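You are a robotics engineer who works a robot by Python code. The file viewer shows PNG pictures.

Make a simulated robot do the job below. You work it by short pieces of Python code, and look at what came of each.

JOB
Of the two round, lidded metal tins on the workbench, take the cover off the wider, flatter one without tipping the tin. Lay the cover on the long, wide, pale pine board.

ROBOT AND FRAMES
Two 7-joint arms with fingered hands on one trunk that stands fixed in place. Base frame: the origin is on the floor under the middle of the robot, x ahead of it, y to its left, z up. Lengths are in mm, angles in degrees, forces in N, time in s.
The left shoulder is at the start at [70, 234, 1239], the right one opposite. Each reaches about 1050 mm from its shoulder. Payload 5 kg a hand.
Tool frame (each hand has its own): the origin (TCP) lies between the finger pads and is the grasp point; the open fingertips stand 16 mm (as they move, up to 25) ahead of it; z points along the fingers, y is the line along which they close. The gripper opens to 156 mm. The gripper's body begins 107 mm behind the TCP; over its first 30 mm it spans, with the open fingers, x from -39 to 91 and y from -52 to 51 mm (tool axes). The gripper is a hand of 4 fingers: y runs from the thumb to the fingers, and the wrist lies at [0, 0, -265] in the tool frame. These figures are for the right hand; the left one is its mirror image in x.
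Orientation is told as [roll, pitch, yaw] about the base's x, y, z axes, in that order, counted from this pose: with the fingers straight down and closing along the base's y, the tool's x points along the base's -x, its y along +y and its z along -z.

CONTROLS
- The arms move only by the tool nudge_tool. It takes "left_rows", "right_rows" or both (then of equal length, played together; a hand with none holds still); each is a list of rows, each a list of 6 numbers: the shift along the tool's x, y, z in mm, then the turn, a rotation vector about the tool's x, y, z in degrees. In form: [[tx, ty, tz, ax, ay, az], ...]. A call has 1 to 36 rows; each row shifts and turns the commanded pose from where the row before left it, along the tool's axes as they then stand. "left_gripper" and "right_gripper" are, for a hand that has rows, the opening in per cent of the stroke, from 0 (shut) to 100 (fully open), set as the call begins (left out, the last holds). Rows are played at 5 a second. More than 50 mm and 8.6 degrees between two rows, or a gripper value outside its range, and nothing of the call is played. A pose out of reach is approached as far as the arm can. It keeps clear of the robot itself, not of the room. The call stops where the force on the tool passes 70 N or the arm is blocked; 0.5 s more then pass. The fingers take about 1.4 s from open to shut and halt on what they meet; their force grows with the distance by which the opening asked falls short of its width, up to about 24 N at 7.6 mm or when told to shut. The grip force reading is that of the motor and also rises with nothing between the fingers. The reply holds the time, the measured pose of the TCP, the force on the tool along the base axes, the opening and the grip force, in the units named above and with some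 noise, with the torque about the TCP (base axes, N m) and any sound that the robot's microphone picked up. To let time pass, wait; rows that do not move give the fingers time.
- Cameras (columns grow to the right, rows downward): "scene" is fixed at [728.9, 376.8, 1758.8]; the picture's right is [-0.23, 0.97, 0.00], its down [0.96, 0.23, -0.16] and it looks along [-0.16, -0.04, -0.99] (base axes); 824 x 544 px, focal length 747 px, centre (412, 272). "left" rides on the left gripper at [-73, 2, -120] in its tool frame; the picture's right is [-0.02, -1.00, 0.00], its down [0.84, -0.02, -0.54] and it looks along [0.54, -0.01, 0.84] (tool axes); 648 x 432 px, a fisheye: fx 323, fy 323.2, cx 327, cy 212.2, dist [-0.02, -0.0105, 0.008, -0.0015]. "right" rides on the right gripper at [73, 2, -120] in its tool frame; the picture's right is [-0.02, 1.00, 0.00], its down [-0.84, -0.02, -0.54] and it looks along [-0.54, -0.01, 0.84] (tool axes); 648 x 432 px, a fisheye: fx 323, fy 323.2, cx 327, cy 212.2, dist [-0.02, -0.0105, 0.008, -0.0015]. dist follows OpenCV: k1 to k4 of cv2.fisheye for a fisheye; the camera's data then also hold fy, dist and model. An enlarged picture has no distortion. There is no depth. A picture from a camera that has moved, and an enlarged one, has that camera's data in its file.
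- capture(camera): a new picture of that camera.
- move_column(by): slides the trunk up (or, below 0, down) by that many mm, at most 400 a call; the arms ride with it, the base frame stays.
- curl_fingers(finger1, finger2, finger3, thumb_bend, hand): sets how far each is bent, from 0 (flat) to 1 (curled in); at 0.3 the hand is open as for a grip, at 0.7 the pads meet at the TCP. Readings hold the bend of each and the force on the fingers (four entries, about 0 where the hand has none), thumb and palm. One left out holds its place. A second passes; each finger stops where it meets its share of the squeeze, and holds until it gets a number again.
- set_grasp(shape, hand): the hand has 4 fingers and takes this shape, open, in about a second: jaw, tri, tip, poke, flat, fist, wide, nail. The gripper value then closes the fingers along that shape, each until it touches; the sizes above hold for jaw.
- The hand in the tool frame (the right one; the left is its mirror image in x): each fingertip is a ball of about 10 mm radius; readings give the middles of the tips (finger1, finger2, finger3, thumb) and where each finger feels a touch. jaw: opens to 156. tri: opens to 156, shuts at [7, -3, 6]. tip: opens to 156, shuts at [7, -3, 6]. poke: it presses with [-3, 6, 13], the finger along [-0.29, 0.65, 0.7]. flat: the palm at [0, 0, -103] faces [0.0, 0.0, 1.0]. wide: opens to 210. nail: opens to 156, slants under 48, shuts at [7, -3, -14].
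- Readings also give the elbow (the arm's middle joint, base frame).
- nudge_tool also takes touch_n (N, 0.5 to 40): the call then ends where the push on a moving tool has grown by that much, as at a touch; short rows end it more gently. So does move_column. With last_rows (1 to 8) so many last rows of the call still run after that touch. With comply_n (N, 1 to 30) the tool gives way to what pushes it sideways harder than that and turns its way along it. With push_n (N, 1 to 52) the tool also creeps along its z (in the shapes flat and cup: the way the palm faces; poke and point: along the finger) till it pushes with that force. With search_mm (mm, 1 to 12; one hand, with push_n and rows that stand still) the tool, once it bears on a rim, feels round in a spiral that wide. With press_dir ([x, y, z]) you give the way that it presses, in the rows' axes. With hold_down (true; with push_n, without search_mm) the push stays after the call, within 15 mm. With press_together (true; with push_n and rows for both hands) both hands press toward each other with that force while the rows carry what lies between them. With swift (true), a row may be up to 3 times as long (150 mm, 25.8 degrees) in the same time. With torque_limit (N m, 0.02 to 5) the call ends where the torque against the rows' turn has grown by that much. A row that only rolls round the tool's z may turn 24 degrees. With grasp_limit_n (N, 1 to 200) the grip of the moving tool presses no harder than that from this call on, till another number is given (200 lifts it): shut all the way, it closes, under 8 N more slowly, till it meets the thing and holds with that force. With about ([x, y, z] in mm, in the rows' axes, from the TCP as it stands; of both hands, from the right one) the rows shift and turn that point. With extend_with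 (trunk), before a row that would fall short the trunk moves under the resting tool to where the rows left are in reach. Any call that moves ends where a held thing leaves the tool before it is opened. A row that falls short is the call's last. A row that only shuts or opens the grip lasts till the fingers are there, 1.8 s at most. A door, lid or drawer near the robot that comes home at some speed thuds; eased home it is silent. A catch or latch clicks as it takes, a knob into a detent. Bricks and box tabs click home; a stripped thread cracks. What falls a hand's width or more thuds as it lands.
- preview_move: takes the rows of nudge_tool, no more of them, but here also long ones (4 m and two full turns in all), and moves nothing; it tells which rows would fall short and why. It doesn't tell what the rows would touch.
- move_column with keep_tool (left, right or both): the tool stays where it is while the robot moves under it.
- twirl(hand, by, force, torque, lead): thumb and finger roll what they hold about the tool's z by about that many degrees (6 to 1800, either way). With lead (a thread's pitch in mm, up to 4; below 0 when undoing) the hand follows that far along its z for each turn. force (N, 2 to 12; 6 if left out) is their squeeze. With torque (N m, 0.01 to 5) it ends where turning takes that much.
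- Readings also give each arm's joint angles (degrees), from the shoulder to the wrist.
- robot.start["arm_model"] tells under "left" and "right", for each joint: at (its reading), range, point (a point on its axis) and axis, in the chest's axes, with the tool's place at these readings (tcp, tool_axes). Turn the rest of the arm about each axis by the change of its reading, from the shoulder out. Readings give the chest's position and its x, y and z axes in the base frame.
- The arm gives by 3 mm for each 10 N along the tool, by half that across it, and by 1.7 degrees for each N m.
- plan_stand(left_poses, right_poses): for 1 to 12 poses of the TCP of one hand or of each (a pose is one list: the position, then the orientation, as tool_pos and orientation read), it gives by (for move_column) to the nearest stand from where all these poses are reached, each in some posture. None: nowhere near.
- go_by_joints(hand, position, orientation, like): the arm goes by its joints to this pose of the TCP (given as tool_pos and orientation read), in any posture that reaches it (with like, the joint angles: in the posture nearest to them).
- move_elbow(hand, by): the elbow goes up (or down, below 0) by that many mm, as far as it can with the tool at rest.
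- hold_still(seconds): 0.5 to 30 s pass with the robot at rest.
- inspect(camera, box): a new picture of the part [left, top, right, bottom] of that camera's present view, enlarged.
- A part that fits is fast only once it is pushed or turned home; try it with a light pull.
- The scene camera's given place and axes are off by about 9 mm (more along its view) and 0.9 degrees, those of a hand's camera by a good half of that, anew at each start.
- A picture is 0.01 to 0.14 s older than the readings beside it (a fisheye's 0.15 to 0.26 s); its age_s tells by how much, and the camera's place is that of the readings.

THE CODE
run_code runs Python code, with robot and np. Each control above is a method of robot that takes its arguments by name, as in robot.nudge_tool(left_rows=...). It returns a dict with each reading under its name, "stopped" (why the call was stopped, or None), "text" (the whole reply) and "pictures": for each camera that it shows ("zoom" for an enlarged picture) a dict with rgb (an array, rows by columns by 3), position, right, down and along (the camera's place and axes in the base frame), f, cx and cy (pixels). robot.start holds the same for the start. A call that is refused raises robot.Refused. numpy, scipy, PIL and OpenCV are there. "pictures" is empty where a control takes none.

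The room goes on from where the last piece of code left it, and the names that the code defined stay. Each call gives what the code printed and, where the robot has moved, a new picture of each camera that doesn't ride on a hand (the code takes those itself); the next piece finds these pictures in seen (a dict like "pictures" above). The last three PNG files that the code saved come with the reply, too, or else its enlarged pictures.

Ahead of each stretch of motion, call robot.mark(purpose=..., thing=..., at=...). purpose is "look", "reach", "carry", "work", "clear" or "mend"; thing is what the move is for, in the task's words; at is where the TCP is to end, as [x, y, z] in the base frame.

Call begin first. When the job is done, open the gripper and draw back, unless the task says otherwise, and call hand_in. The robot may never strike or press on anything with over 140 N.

Request:
begin()

```text
The code runs in /workdir/runs/start0.
time_s: 0.0
left_tool_pos: [537.6, 509.0, 1183.7]
left_orientation: [0.0, 0.1, 0.1]
left_wrist_force: [0.1, 0.2, 0.9]
left_moment: [-0.01, 0.01, 0.02]
left_grip_width: 155.8
left_grasp_force: 0.1
left_shape: jaw
left_bend: [0.3, 0.3, 0.3, 0.3]
left_finger forces: [0.1, 0.0, 0.0, 0.0, 0.1, 0.0]
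left_fingertips: [[-21.5, 88.1, 6.1], [22.0, 88.1, 5.9], [21.6, -87.4, 5.8], [-22.5, -88.1, 6.4]]
left_joint angles: [104.7, 79.9, -79.4, 84.2, -89.9, 115.2, -85.5]
left_elbow: [159.1, 573.5, 1270.5]
right_tool_pos: [616.7, 3.0, 1130.6]
right_orientation: [0.0, 0.1, 0.0]
right_wrist_force: [-0.3, -0.7, -0.2]
right_moment: [0.04, 0.01, 0.01]
right_grip_width: 156.2
right_grasp_force: 0.0
right_shape: jaw
right_bend: [0.3, 0.3, 0.3, 0.3]
right_finger forces: [0.0, 0.1, 0.1, 0.1, 0.1, 0.1]
right_fingertips: [[22.1, 87.3, 6.0], [-21.8, 87.6, 6.3], [-21.9, -86.9, 6.2], [21.3, -86.9, 5.8]]
right_joint angles: [83.6, 21.4, -62.9, 96.4, 86.4, -115.2, -17.2]
right_elbow: [407.0, -332.2, 1216.3]
trunk travel left (down, up): [-625.0, 315.0]
chest position: [-0.3, 0.4, 1239.2]
chest axes: [[1.0, 0.0004, -0.0002], [-0.0004, 1.0, -0.0002], [0.0002, 0.0002, 1.0]]
at 0 s; pictures: scene
```

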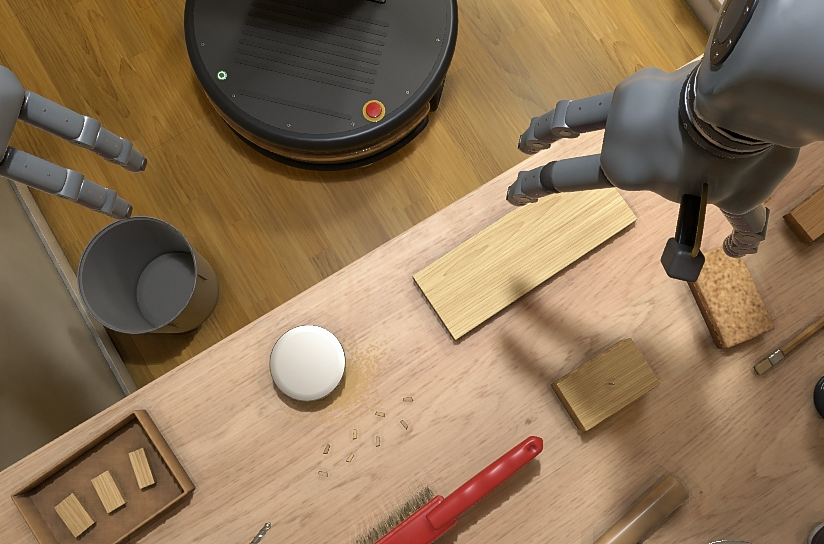

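```python
from PIL import Image
print(robot.start.keys())
for c in ["scene","left","right"]:
    r=robot.capture(camera=c)
    p=r["pictures"][c]
    print(c,{k:v for k,v in p.items() if k!="rgb"})
    globals()["p0_"+c]=p
    im=Image.fromarray(p["rgb"]); im=im.resize((im.width*2,im.height*2),Image.LANCZOS); im.save(f"c_{c}.png")
print(robot.start["arm_model"])
```

```text
dict_keys(['stopped', 'text', 'time_s', 'left_tool_pos', 'left_orientation', 'left_wrist_force', 'left_moment', 'left_grip_width', 'left_grasp_force', 'left_shape', 'left_bend', 'left_finger forces', 'left_fingertips', 'left_joint angles', 'left_elbow', 'right_tool_pos', 'right_orientation', 'right_wrist_force', 'right_moment', 'right_grip_width', 'right_grasp_force', 'right_shape', 'right_bend', 'right_finger forces', 'right_fingertips', 'right_joint angles', 'right_elbow', 'trunk travel left (down, up)', 'chest position', 'chest axes', 'pictures', 'arm_model'])
scene {'position': array([ 728.9,  376.8, 1758.8]), 'right': array([-0.2348,  0.972 ,  0.    ]), 'down': array([ 0.9587,  0.2316, -0.1648]), 'along': array([-0.1602, -0.0387, -0.9863]), 'f': 747.3, 'cx': 412.0, 'cy': 272.0, 'age_s': 0.019}
left {'position': array([ 610.2,  511. , 1303.7]), 'right': array([ 2.370e-02, -9.997e-01, -1.000e-04]), 'down': array([-0.8386, -0.02  ,  0.5443]), 'along': array([-0.5441, -0.0128, -0.8389]), 'f': 323.0, 'cx': 327.0, 'cy': 212.2, 'fy': 323.2, 'dist': array([-0.02  , -0.0105,  0.008 , -0.0015]), 'model': 'fisheye', 'age_s': 0.186}
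right {'position': array([ 542. ,    5. , 1249.8]), 'right': array([0.0209, 0.9998, 0.0012]), 'down': array([ 0.8377, -0.0182,  0.5458]), 'along': array([ 0.5458, -0.0104, -0.8379]), 'f': 323.0, 'cx': 327.0, 'cy': 212.2, 'fy': 323.2, 'dist': array([-0.02  , -0.0105,  0.008 , -0.0015]), 'model': 'fisheye', 'age_s': 0.21}
{'left': {'at': [104.7, 79.9, -79.42, 84.15, -89.92, 115.16, -85.48], 'range': [[-66.0, 170.0], [-23.0, 147.0], [-147.0, 147.0], [2.0, 144.0], [-164.0, 164.0], [-115.0, 115.0], [-172.0, 172.0]], 'point': [[69.8, 156.7, 0.1], [69.8, 233.3, 0.1], [87.7, 337.1, 4.9], [158.6, 573.6, 29.7], [283.2, 596.7, 87.3], [537.1, 508.6, 209.6], [537.1, 508.6, 154.6]], 'axis': [[0.0, -1.0, -0.0002], [-0.2539, -0.0002, 0.9672], [-0.1697, -0.9845, -0.0447], [0.4243, -0.032, -0.905], [-0.9021, 0.0713, -0.4255], [0.0788, 0.9969, 0.0001], [-0.0004, -0.0001, 1.0]], 'slides': [False, False, False, False, False, False, False], 'tcp': [537.2, 508.6, -55.0], 'tool_axes': [[-1.0, 0.0, -0.0004], [0.0, 1.0, 0.0001], [0.0004, 0.0001, -1.0]]}, 'right': {'at': [83.6, 21.37, -62.92, 96.44, 86.41, -115.17, -17.19], 'range': [[-66.0, 170.0], [-23.0, 147.0], [-147.0, 147.0], [2.0, 144.0], [-164.0, 164.0], [-115.0, 115.0], [-172.0, 172.0]], 'point': [[69.8, -157.2, 0.1], [69.8, -233.8, 0.0], [167.4, -272.3, -10.9], [407.2, -334.7, -22.7], [474.9, -226.6, 33.0], [616.5, 1.9, 155.2], [616.5, 1.9, 100.2]], 'axis': [[0.0, -1.0, -0.0002], [-0.1113, 0.0002, -0.9938], [0.9254, -0.3644, -0.1037], [-0.0658, -0.4241, 0.9032], [0.267, 0.8647, 0.4254], [0.9554, -0.2952, 0.0003], [0.0004, 0.0001, -1.0]], 'slides': [False, False, False, False, False, False, False], 'tcp': [616.6, 1.9, -109.4], 'tool_axes': [[-1.0, -0.0004, -0.0004], [-0.0004, 1.0, 0.0001], [0.0004, 0.0001, -1.0]]}}
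at 0 s; pictures: c_scene.png, c_left.png, c_right.png
```

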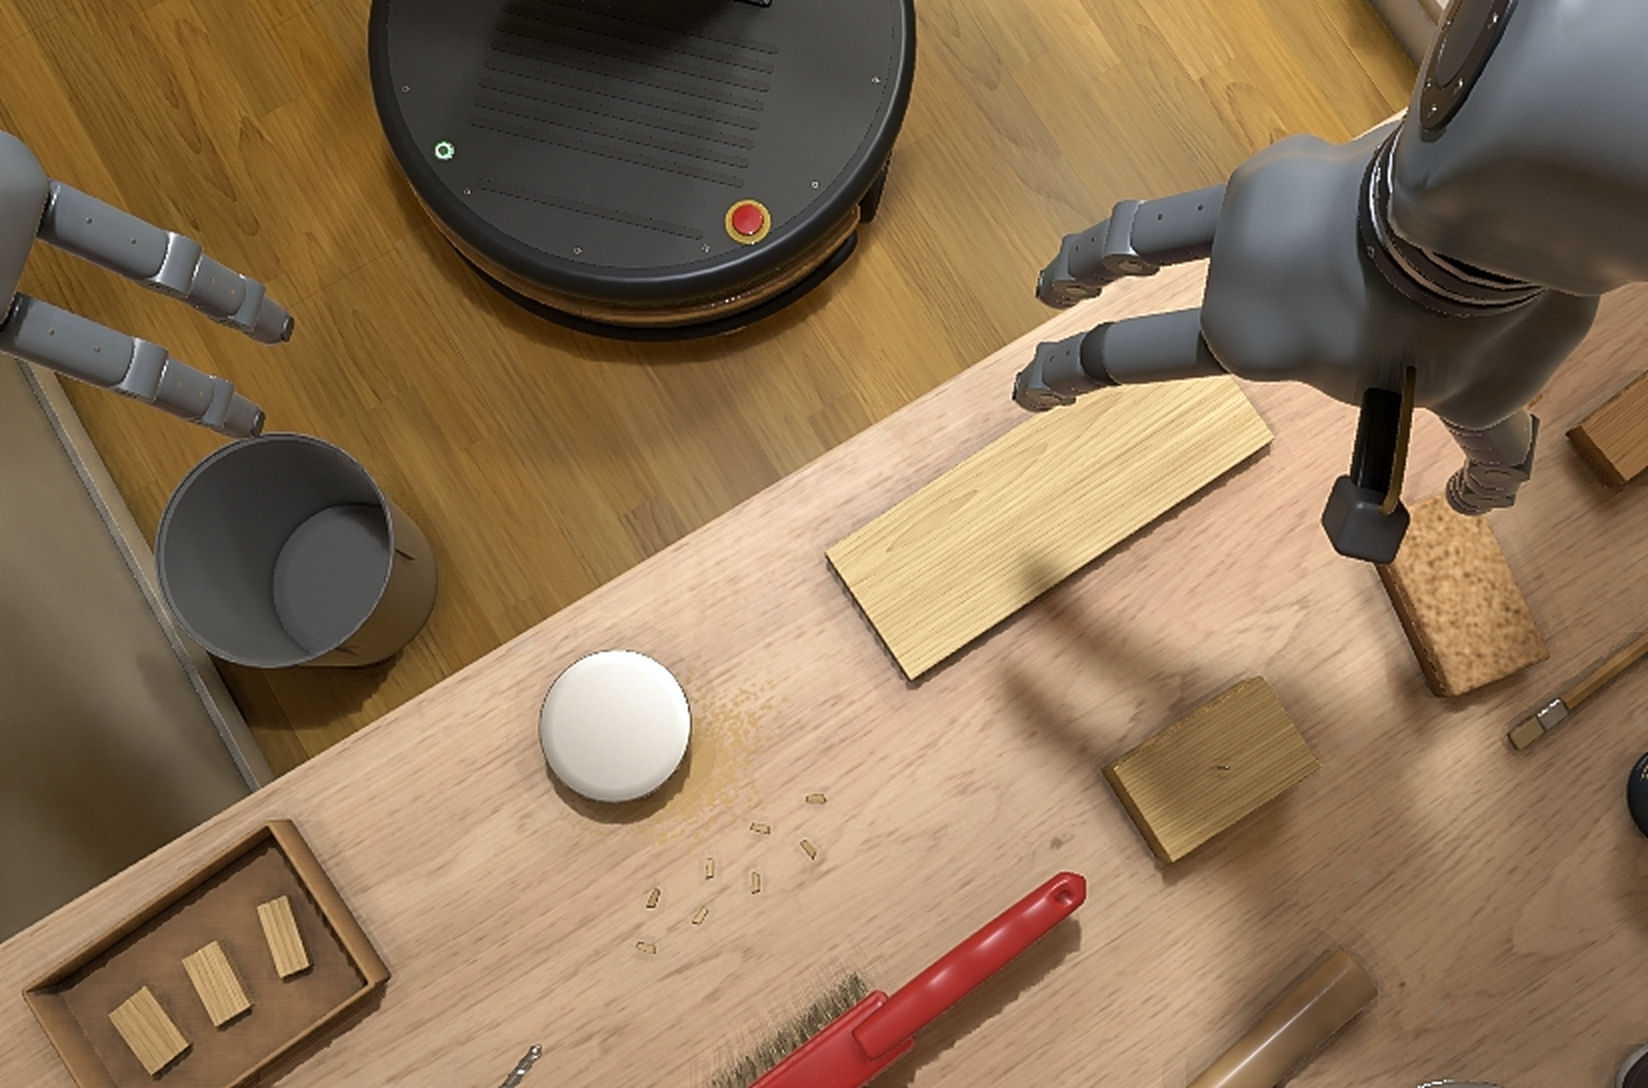

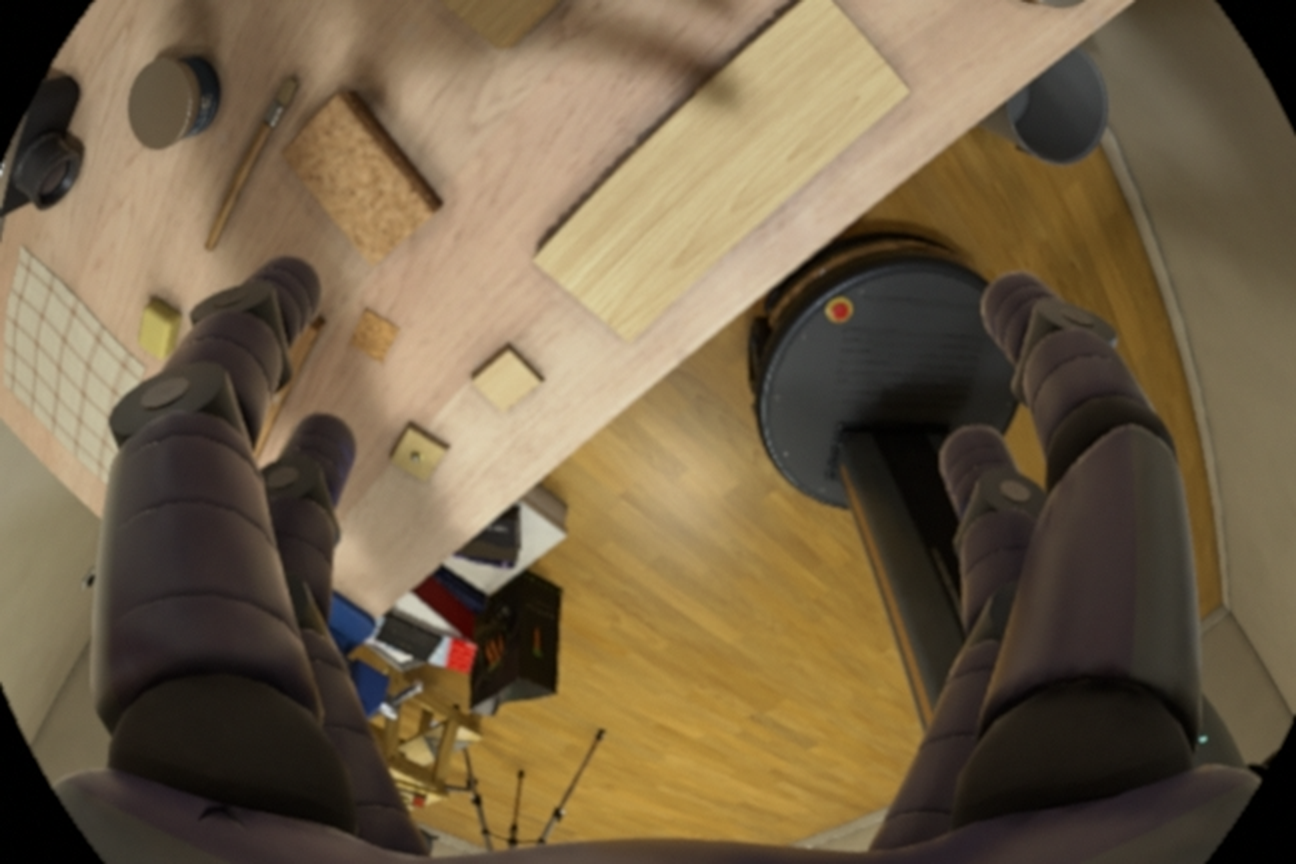

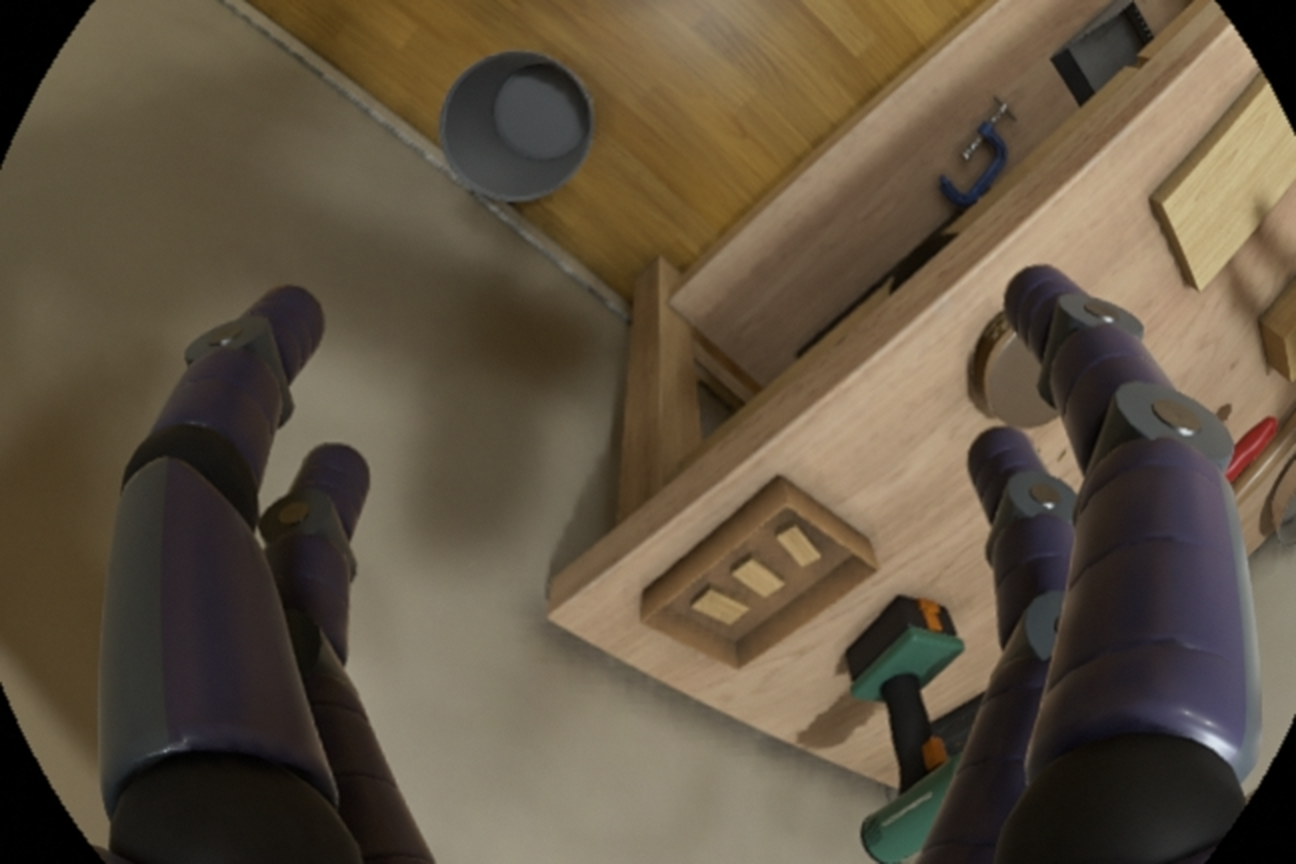

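```python
def zoom(cam,box,name):
    r=robot.inspect(camera=cam,box=box)
    p=r["pictures"]["zoom"]
    Image.fromarray(p["rgb"]).save(name+".png")
    print(name,p["rgb"].shape,{k:v for k,v in p.items() if k!="rgb"})
    return p
z1=zoom("scene",[247,312,367,412],"z1")
z2=zoom("right",[460,130,560,230],"z2")
z3=zoom("left",[40,5,140,95],"z3")
```

```text
z1 (544, 824, 3) {'position': array([ 728.9,  376.8, 1758.8]), 'right': array([-0.2348,  0.972 ,  0.    ]), 'down': array([ 0.9587,  0.2316, -0.1648]), 'along': array([-0.1602, -0.0387, -0.9863]), 'f': 4065.4, 'cx': 983.2, 'cy': -217.6, 'age_s': 0.019}
z2 (648, 648, 3) {'position': array([ 542. ,    5. , 1249.8]), 'right': array([0.0209, 0.9998, 0.0012]), 'down': array([ 0.8377, -0.0182,  0.5458]), 'along': array([ 0.5458, -0.0104, -0.8379]), 'f': 1333.1, 'cx': -585.7, 'cy': 495.7, 'age_s': 0.21}
z3 (648, 648, 3) {'position': array([ 610.2,  511. , 1303.7]), 'right': array([ 2.370e-02, -9.997e-01, -1.000e-04]), 'down': array([-0.8386, -0.02  ,  0.5443]), 'along': array([-0.5441, -0.0128, -0.8389]), 'f': 379.9, 'cx': 814.5, 'cy': 814.5, 'age_s': 0.186}
at 0 s; pictures: z1.png, z2.png, z3.png
```

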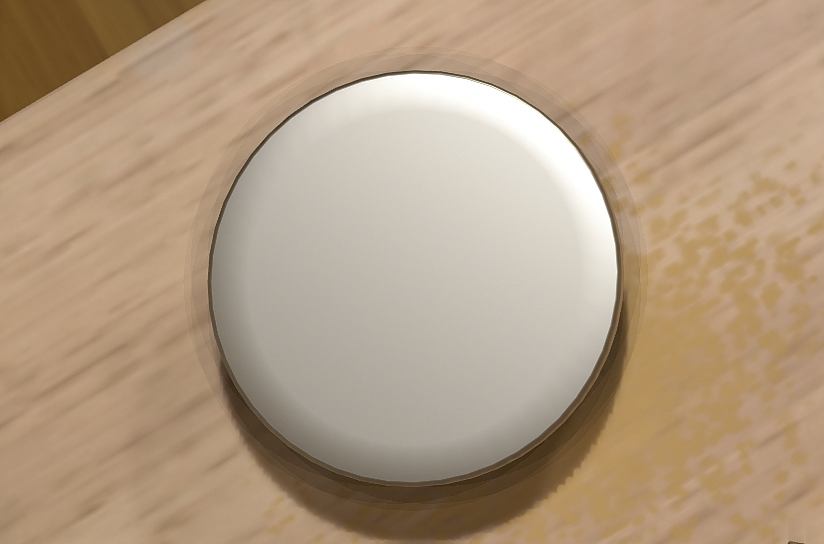

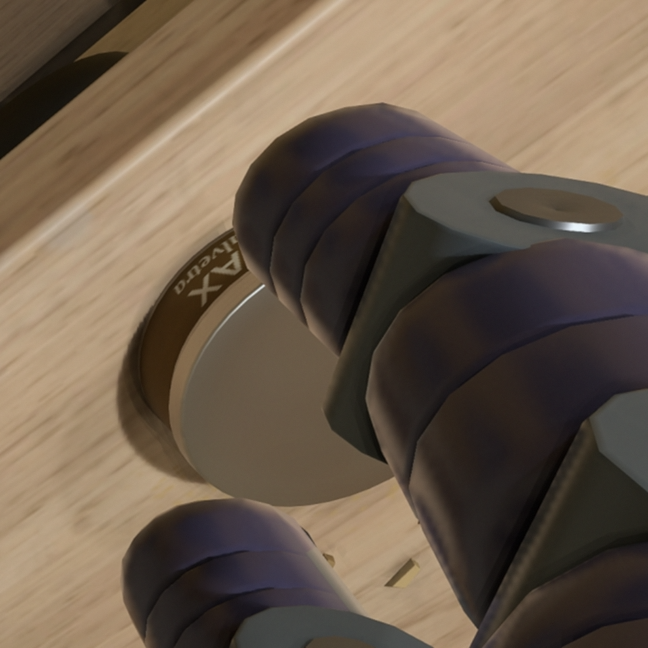

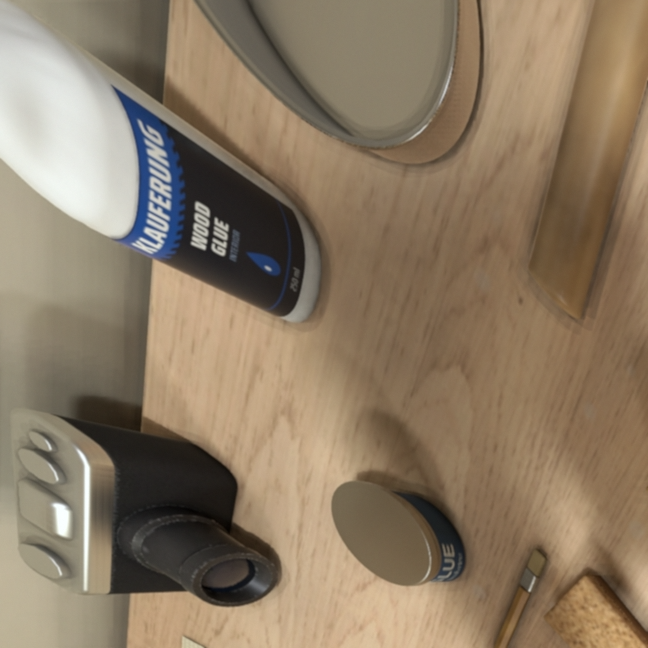

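```python
import cv2
def ray(p,u,v):
    if p.get("model")=="fisheye":
        K=np.array([[p["f"],0,p["cx"]],[0,p["fy"],p["cy"]],[0,0,1.]])
        xd=(u-p["cx"])/p["f"]; yd=(v-p["cy"])/p["fy"]; rd=np.hypot(xd,yd)
        th=rd;k=p["dist"]
        for _ in range(30):
            th=rd/(1+k[0]*th**2+k[1]*th**4+k[2]*th**6+k[3]*th**8)
        d=np.sin(th)*(xd*p["right"]+yd*p["down"])/max(rd,1e-9)+np.cos(th)*p["along"]
    else:
        d=(u-p["cx"])/p["f"]*p["right"]+(v-p["cy"])/p["f"]*p["down"]+p["along"]
    return np.array(p["position"]),d/np.linalg.norm(d)
def proj(p,X):
    d=np.array(X,float)-p["position"]; x,y,z=d@p["right"],d@p["down"],d@p["along"]
    if p.get("model")=="fisheye":
        r=np.hypot(x,y); th=np.arctan2(r,z);k=p["dist"]
        rd=th*(1+k[0]*th**2+k[1]*th**4+k[2]*th**6+k[3]*th**8)
        return np.array([p["cx"]+p["f"]*rd*x/r,p["cy"]+p["fy"]*rd*y/r])
    return np.array([p["cx"]+p["f"]*x/z,p["cy"]+p["f"]*y/z])
def onz(p,u,v,z):
    o,d=ray(p,u,v); return o+d*(z-o[2])/d[2]
def tri(*rs):
    A=np.zeros((3,3));b=np.zeros(3)
    for o,d in rs:
        M=np.eye(3)-np.outer(d,d);A+=M;b+=M@o
    X=np.linalg.solve(A,b)
    return X.round(1),[round(float(np.linalg.norm(np.cross(X-o,d))),1) for o,d in rs]
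S,L,R=p0_scene,p0_left,p0_right
print("board c1",tri(ray(S,413,277),ray(L,454,45.5),ray(R,577.5,99)))
print("board c1 SL",tri(ray(S,413,277),ray(L,454,45.5)))
print("board c1 SR",tri(ray(S,413,277),ray(R,577.5,99)))
print("board c2",tri(ray(S,456,339.5),ray(R,600,144.5)))
print("board c3",tri(ray(S,636.5,219),ray(L,267,131)))
print("cork",tri(ray(S,724,348),ray(L,173,47)),tri(ray(S,773,328),ray(L,143,77)))
print("tray",tri(ray(S,143,410),ray(R,390,238)),tri(ray(S,194,488),ray(R,438,283)),tri(ray(S,12,496),ray(R,321,305)))
z4=zoom("right",[470,140,550,220],"z4")
z5=zoom("left",[490,0,570,40],"z5")
z6=zoom("left",[60,25,115,80],"z6")
```

```text
board c1 (array([597.2, 347.5, 896.9]), [3.4, 6.0, 3.2])
board c1 SL (array([598.7, 347.2, 896.8]), [4.6, 4.6])
board c1 SR (array([594.2, 345.7, 899.3]), [0.6, 0.6])
board c2 (array([653.6, 410.7, 908.4]), [1.1, 1.1])
board c3 (array([441.2, 605.6, 810.6]), [3.1, 3.1])
cork (array([598.2, 696.1, 933.5]), [2.4, 2.4]) (array([563.6, 748.8, 925.7]), [3.3, 3.3])
tray (array([813.7,  86.1, 901.9]), [0.9, 0.9]) (array([881. , 167.8, 924.8]), [3.8, 3.8]) (array([931.6, -15.3, 920.7]), [4.0, 4.0])
z4 (648, 648, 3) {'position': array([ 542. ,    5. , 1249.8]), 'right': array([0.0209, 0.9998, 0.0012]), 'down': array([ 0.8377, -0.0182,  0.5458]), 'along': array([ 0.5458, -0.0104, -0.8379]), 'f': 1690.5, 'cx': -806.0, 'cy': 534.2, 'age_s': 0.21}
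z5 (648, 648, 3) {'position': array([ 610.2,  511. , 1303.7]), 'right': array([ 2.370e-02, -9.997e-01, -1.000e-04]), 'down': array([-0.8386, -0.02  ,  0.5443]), 'along': array([-0.5441, -0.0128, -0.8389]), 'f': 1068.9, 'cx': -675.8, 'cy': 1258.1, 'age_s': 0.186}
z6 (648, 648, 3) {'position': array([ 610.2,  511. , 1303.7]), 'right': array([ 2.370e-02, -9.997e-01, -1.000e-04]), 'down': array([-0.8386, -0.02  ,  0.5443]), 'along': array([-0.5441, -0.0128, -0.8389]), 'f': 1211.7, 'cx': 1674.8, 'cy': 1230.6, 'age_s': 0.186}
at 0 s; pictures: z4.png, z5.png, z6.png
```

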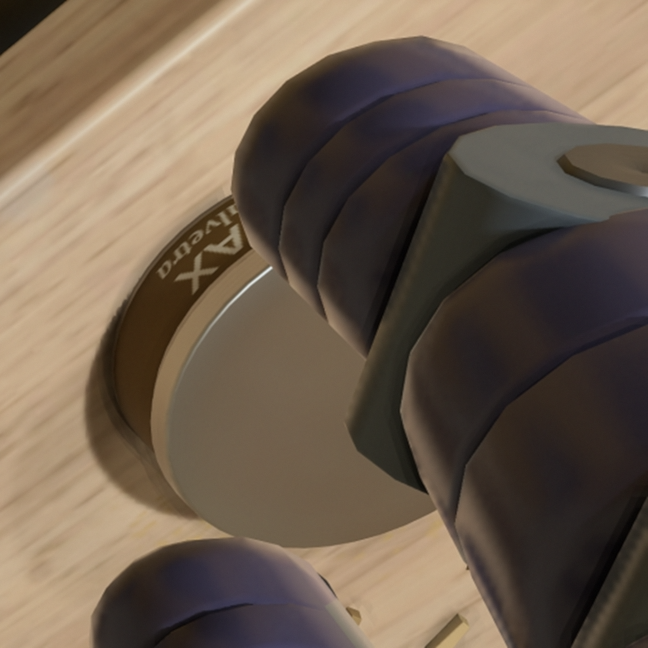

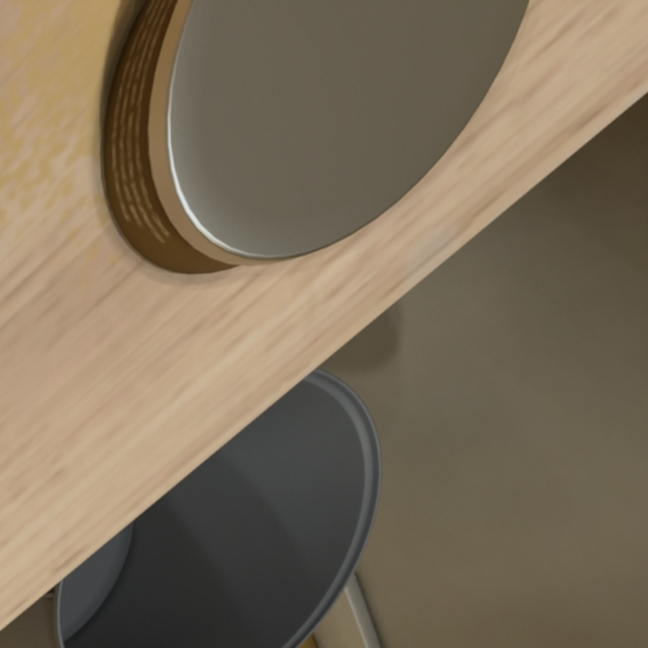

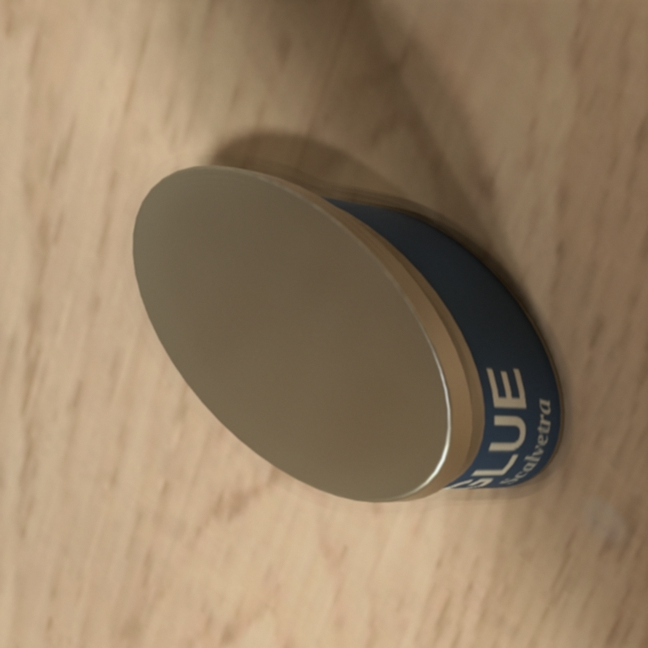

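```python
z7=zoom("left",[490,0,580,12],"z7")
try:
    z8=zoom("left",[480,-40,570,30],"z8")
except Exception as e: print(e)
z9=zoom("scene",[390,150,660,360],"z9")
```

```text
z7 (648, 648, 3) {'position': array([ 610.2,  511. , 1303.7]), 'right': array([ 2.370e-02, -9.997e-01, -1.000e-04]), 'down': array([-0.8386, -0.02  ,  0.5443]), 'along': array([-0.5441, -0.0128, -0.8389]), 'f': 968.2, 'cx': -644.7, 'cy': 1261.0, 'age_s': 0.186}
-40 is not a number from 0 to 432
z9 (544, 824, 3) {'position': array([ 728.9,  376.8, 1758.8]), 'right': array([-0.2348,  0.972 ,  0.    ]), 'down': array([ 0.9587,  0.2316, -0.1648]), 'along': array([-0.1602, -0.0387, -0.9863]), 'f': 1935.9, 'cx': 119.3, 'cy': 316.0, 'age_s': 0.019}
at 0 s; pictures: z7.png, z9.png
```

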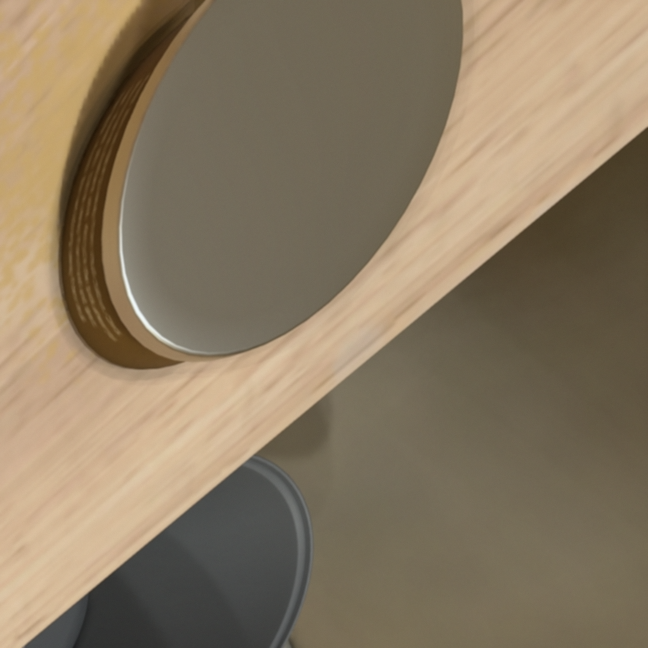

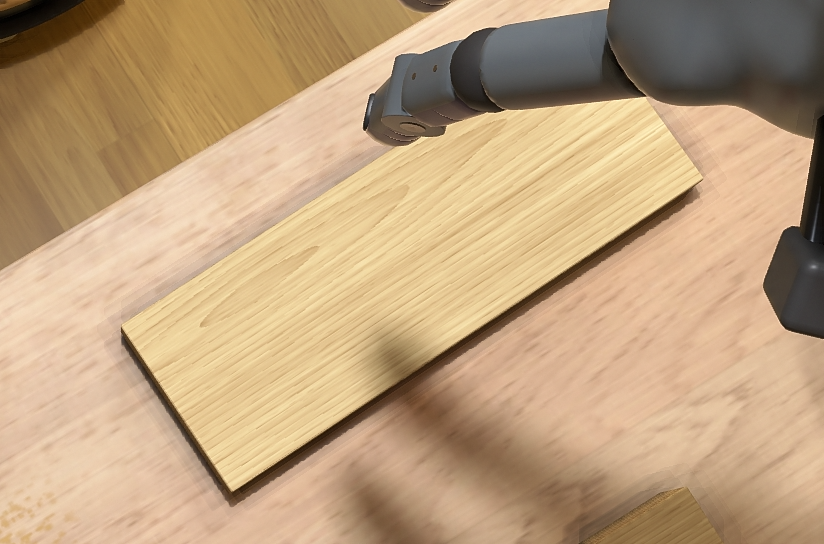

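```python
from scipy.optimize import least_squares
obs=[(z7,"top",[(462,20),(461,60),(449,125),(420,192),(380,255),(340,297),(300,327),(250,350),(180,349),(150,326),(128,290),(120,240),(126,185),(140,135)]),
(z7,"lb",[(150,350),(120,315),(104,270),(108,200)]),
(z7,"bot",[(140,368),(110,361),(80,335),(63,290),(63,240)]),
(z4,"top",[(270,267),(225,305),(185,360),(166,420),(175,478),(210,523),(300,547),(360,540),(430,514)]),
(z4,"lb",[(250,250),(205,290),(170,340),(151,410)]),
(z4,"bot",[(230,192),(190,222),(150,265),(120,320),(111,365),(118,405)]),
(z1,"sil",[(415,70),(208,280),(622,280),(415,486),(268,135),(562,133),(268,424),(562,425)])]
def res(x,obs=obs):
    cx,cy,zt,Rl,zl,rb,z0=x; out=[]
    for p,k,pts in obs:
        z,r={"top":(zt,Rl-0.7),"lb":(zl,Rl),"bot":(z0,rb),"sil":((zt+zl)/2,Rl)}[k]
        for u,v in pts:
            X=onz(p,u,v,z); out.append(np.hypot(X[0]-cx,X[1]-cy)-r)
    return np.array(out)
f=least_squares(res,[720,250,930,42,920,41,890]); print(f.x.round(1),np.abs(f.fun).max(),f.fun.round(1))
for idx in [(0,1,2,3,4,5),(0,1,2,6),(3,4,5,6)]:
    o=[obs[i] for i in idx]
    g=least_squares(lambda x:res(x,o),f.x); print(idx,g.x.round(1),np.abs(g.fun).max().round(1))
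def circ(c,z,r,n=120):
    a=np.linspace(0,2*np.pi,n); return np.c_[c[0]+r*np.cos(a),c[1]+r*np.sin(a),np.full(n,z)]
def overlay(p,curves,name):
    im=p["rgb"].copy()
    for c in curves:
        for X in c:
            u,v=proj(p,X); cv2.circle(im,(int(round(u)),int(round(v))),1,(255,0,0),-1)
    Image.fromarray(im).save(name+".png")
x=f.x
for p,n in [(z7,"o1"),(z4,"o2")]:
    overlay(p,[circ(x[:2],x[2],x[3]-.7),circ(x[:2],x[4],x[3]),circ(x[:2],x[6],x[5])],n)
# fingertip check in scene
def Rm(rpy):
    from scipy.spatial.transform import Rotation as Ro
    return Ro.from_euler("xyz",rpy,degrees=True).as_matrix()@np.diag([-1,1,-1.])
st=robot.start
im=cv2.resize(S["rgb"],None,fx=2,fy=2,interpolation=cv2.INTER_CUBIC)
for h in ["left","right"]:
    for t in st[h+"_fingertips"]:
        X=np.array(st[h+"_tool_pos"])+Rm(st[h+"_orientation"])@np.array(t)
        u,v=proj(S,X)*2; cv2.circle(im,(int(u),int(v)),int(2*10*747/np.dot(X-S["position"],S["along"])),(255,0,0),1)
Image.fromarray(im).save("o3.png")
```

```text
[723.8 259.1 919.3  42.  913.1  37.2 884.5] 6.853413163501266 [-1.1 -1.5 -1.4 -1.9 -1.9 -2.3 -2.6 -2.5 -1.7 -1.1  0.2  1.2  1.6  1.9
 -1.4 -0.5  1.   1.4 -1.2 -1.  -0.4  0.6  1.2 -0.2 -0.1 -0.2 -0.4 -0.5
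  0.4  1.4  2.2  3.   0.9  0.7  0.2 -0.7  0.7 -0.2 -0.7 -0.5  0.3  1.3
  5.9  4.6 -2.9 -4.4  6.9  1.2 -0.5 -5.1]
(0, 1, 2, 3, 4, 5) [725.7 260.1 918.3  42.1 911.1  37.4 883. ] 1.9
(0, 1, 2, 6) [723.8 255.7 913.2  41.9 908.4  33.2 871.2] 5.5
(3, 4, 5, 6) [719.9 255.3 926.7  42.3 919.5  39.5 895.2] 0.8
at 0 s; pictures: o1.png, o2.png, o3.png
```

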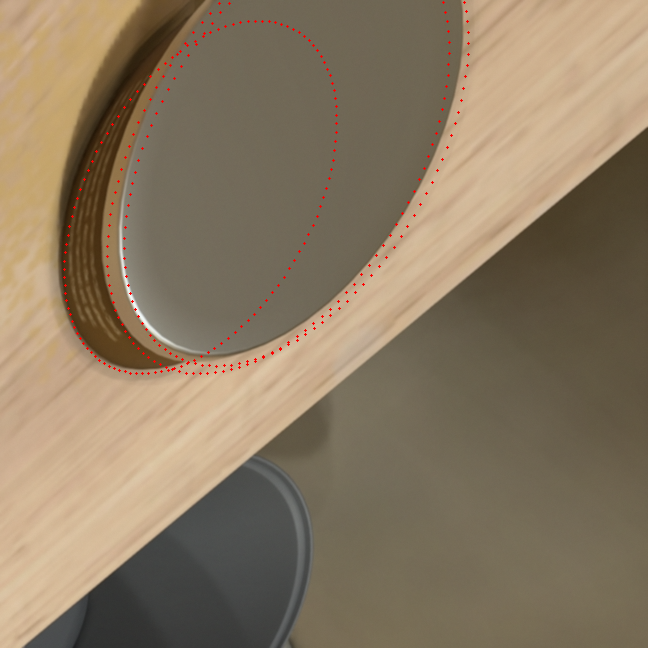

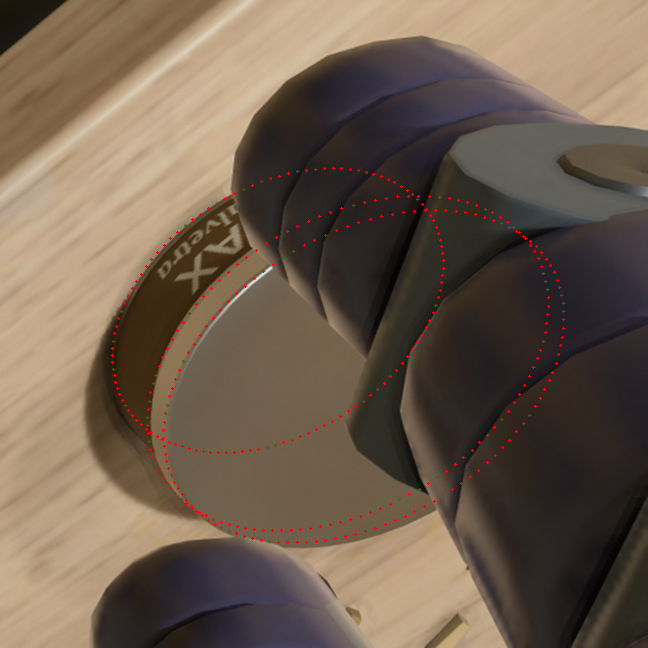

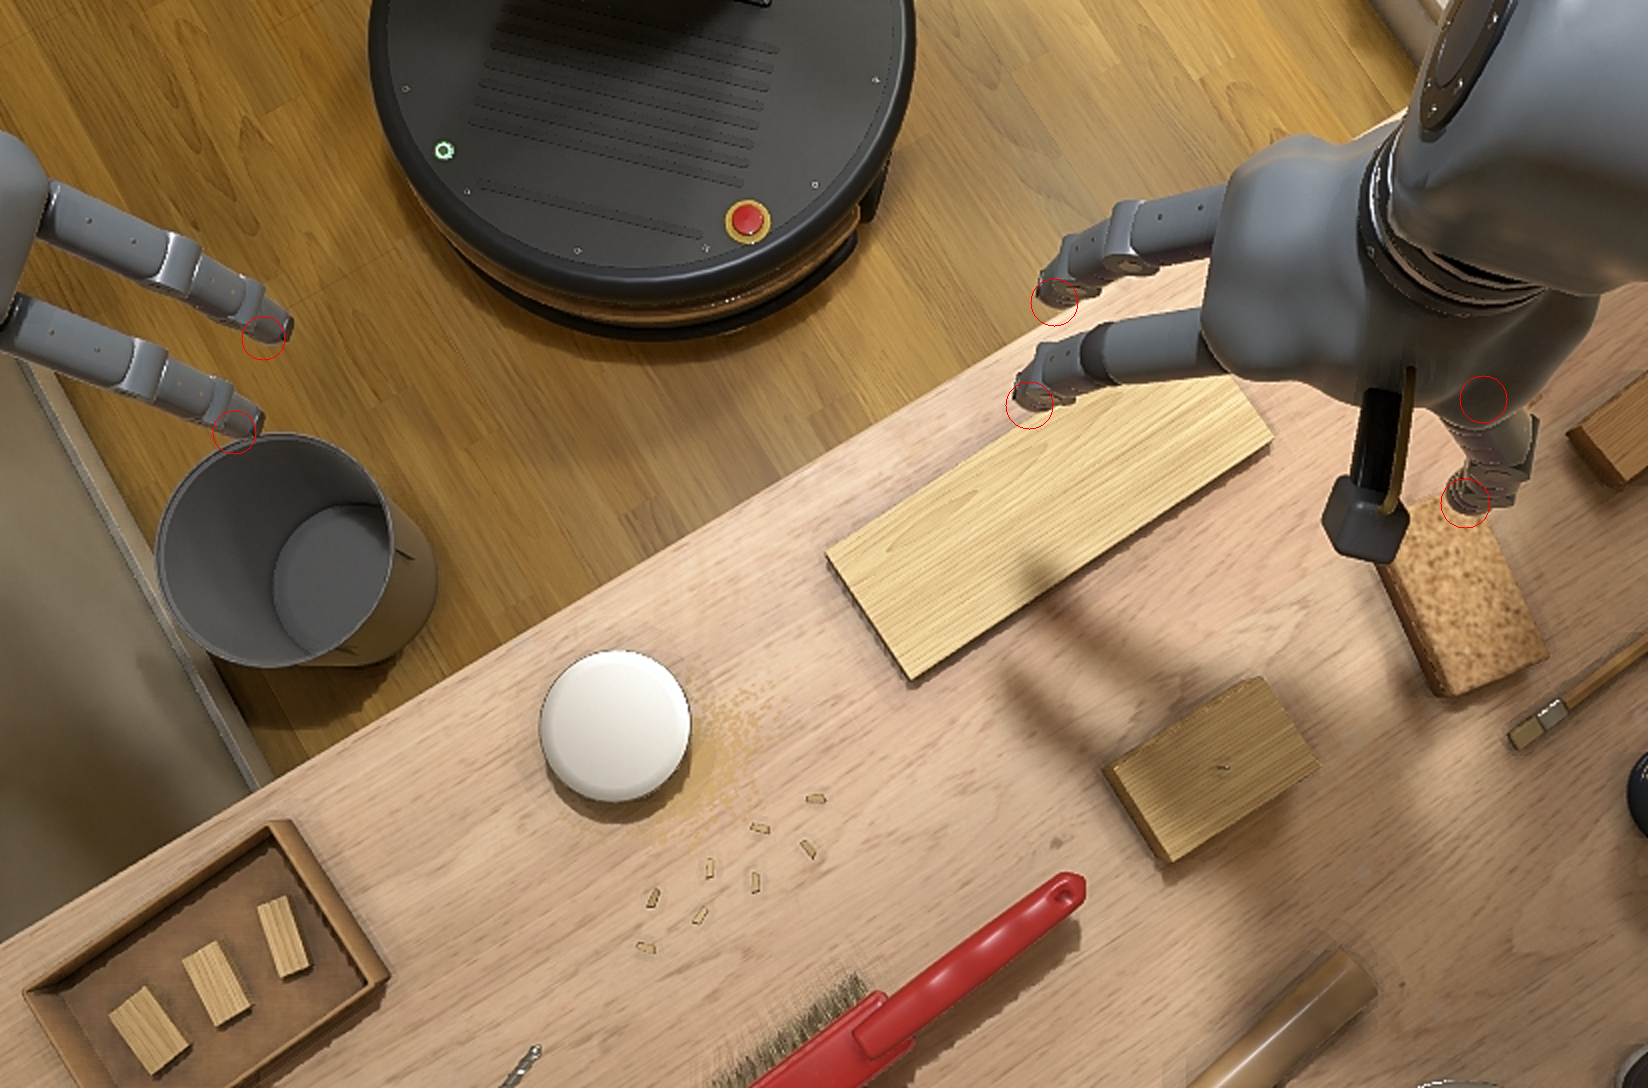

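```python
from scipy.spatial.transform import Rotation as Ro
for z in (895,900,905):
    cs=[onz(z9,*q,z) for q in [(122,326),(232,492),(703,180)]]
    cl=[onz(L,*q,z) for q in [(454,45.5),(267,131),(315,169)]]
    print(z,np.round(cs,0).tolist(),np.linalg.norm(cs[0]-cs[1]).round(1),np.linalg.norm(cs[2]-cs[1]).round(1),np.degrees(np.arctan2(*(cs[2]-cs[1])[[1,0]])).round(1))
    print("  L",np.round(cl,0).tolist(),np.linalg.norm(cl[1]-cl[2]).round(1),np.degrees(np.arctan2(*(cl[2]-cl[0])[[1,0]])).round(1))
def rows_from(P0,R0,poses):
    rows=[];P,Rr=np.array(P0,float),R0
    for Pn,Rn in poses:
        rows.append([*(Rr.T@(np.array(Pn)-P)),*Ro.from_matrix(Rr.T@Rn).as_rotvec(degrees=True)]);P,Rr=np.array(Pn,float),Rn
    return [[float(v) for v in r] for r in rows]
def line(P0,R0,P1,R1,n,ease=True):
    rv=Ro.from_matrix(R0.T@R1).as_rotvec();out=[]
    for i in range(1,n+1):
        s=i/n
        if ease: s=0.5*s+0.5*(3*s*s-2*s**3)
        out.append((np.array(P0)+(np.array(P1)-np.array(P0))*s,R0@Ro.from_rotvec(rv*s).as_matrix()))
    return out
P0=np.array(st["left_tool_pos"]);R0=Rm(st["left_orientation"])
Rg=Rm([0,0,-48])
ps=line(P0,R0,[725,259,1015],Rg,10)
more=[([725,259,930],Rg),([725,259,990],Rg),([560,460,990],Rg),([560,460,920],Rg),([560,460,1050],Rg)]
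print(robot.preview_move(left_rows=rows_from(P0,R0,ps+more))["text"])
```

```text
895 [[593.0, 345.0, 895.0], [654.0, 410.0, 895.0], [465.0, 588.0, 895.0]] 89.5 259.7 136.9
  L [[603.0, 348.0, 895.0], [473.0, 588.0, 895.0], [417.0, 523.0, 895.0]] 85.6 136.8
900 [[594.0, 345.0, 900.0], [655.0, 410.0, 900.0], [466.0, 587.0, 900.0]] 89.0 258.1 136.9
  L [[603.0, 350.0, 900.0], [474.0, 587.0, 900.0], [419.0, 523.0, 900.0]] 84.6 136.8
905 [[594.0, 346.0, 905.0], [655.0, 410.0, 905.0], [468.0, 585.0, 905.0]] 88.5 256.6 136.9
  L [[603.0, 352.0, 905.0], [476.0, 586.0, 905.0], [421.0, 523.0, 905.0]] 83.5 136.8
every row is in reach
left fingertips at the last pose, as now bent (base frame): [[640.0, 502.0, 1044.0], [611.0, 535.0, 1044.0], [480.0, 417.0, 1044.0], [509.0, 385.0, 1044.0]]
at 0 s; pictures: scene
```

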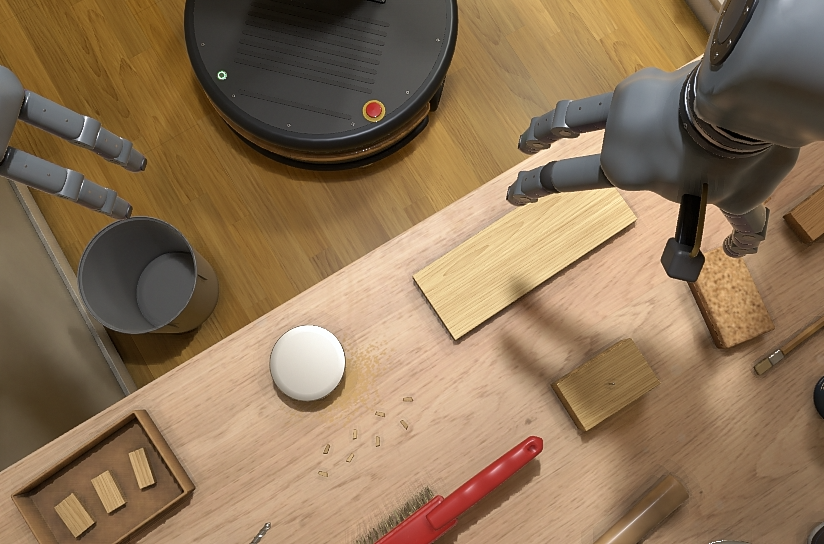

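```python
Rg=Rm([0,0,-43])
robot.mark(purpose="reach",thing="cover of the wider, flatter tin",at=[725,259,1005])
r=robot.nudge_tool(left_rows=rows_from(P0,R0,line(P0,R0,[725,259,1005],Rg,10)),left_gripper=68)
print(r["text"]); r1=r
robot.hold_still
L1=robot.capture(camera="left")["pictures"]["left"]
R1=robot.capture(camera="right")["pictures"]["right"]
def save2(p,n):
    im=Image.fromarray(p["rgb"]); im.resize((im.width*2,im.height*2),Image.LANCZOS).save(n+".png")
save2(L1,"l1");save2(R1,"r1")
u,v=proj(L1,[725,259,915]);print(u,v)
za=zoom("left",[int(u-90),max(0,int(v-90)),int(u+90),int(v+90)],"za")
```

```text
time_s: 2.6
left_tool_pos: [724.4, 260.3, 1005.8]
left_orientation: [0.0, -0.3, -43.1]
left_wrist_force: [0.3, 0.3, -0.8]
left_moment: [0.02, -0.02, 0.0]
left_grip_width: 103.1
left_grasp_force: 0.0
left_shape: jaw
left_bend: [0.43, 0.43, 0.43, 0.44]
left_finger forces: [0.0, 0.0, 0.1, 0.1, 0.0, 0.1]
left_fingertips: [[-21.7, 62.2, 7.1], [22.0, 61.9, 6.3], [22.1, -62.1, 7.4], [-21.7, -63.5, 6.1]]
left_joint angles: [90.0, 43.6, -85.6, 65.9, -91.7, 93.8, -110.8]
left_elbow: [346.9, 453.6, 1242.8]
right_tool_pos: [616.3, 2.9, 1130.9]
right_orientation: [0.0, 0.1, 0.1]
right_wrist_force: [0.1, 0.5, -0.1]
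right_moment: [-0.02, -0.03, -0.02]
right_grip_width: 156.2
right_grasp_force: 0.0
right_shape: jaw
right_bend: [0.3, 0.3, 0.3, 0.3]
right_finger forces: [0.1, 0.0, 0.1, 0.0, 0.0, 0.0]
right_fingertips: [[22.1, 87.3, 6.0], [-21.8, 87.6, 6.3], [-21.9, -86.9, 6.2], [21.3, -86.9, 5.8]]
right_joint angles: [83.6, 21.4, -62.9, 96.5, 86.4, -115.2, -17.2]
right_elbow: [407.5, -335.4, 1216.5]
left joints allow a turn about the tool's z of: [60.0, -280.0]
trunk travel left (down, up): [-625.0, 315.0]
chest position: [-0.7, 0.8, 1239.6]
chest axes: [[1.0, 0.0001, 0.0002], [-0.0001, 1.0, -0.0005], [-0.0002, 0.0005, 1.0]]
325.863536256595 132.6559822019792
za (648, 648, 3) {'position': array([ 777.5,  211.1, 1126.6]), 'right': array([-0.6659, -0.7461,  0.    ]), 'down': array([-0.6279,  0.5605,  0.54  ]), 'along': array([-0.4028,  0.3596, -0.8417]), 'f': 1011.4, 'cx': 331.5, 'cy': 614.8, 'age_s': 0.2}
at 3 s; pictures: scene, l1.png, r1.png, za.png
```

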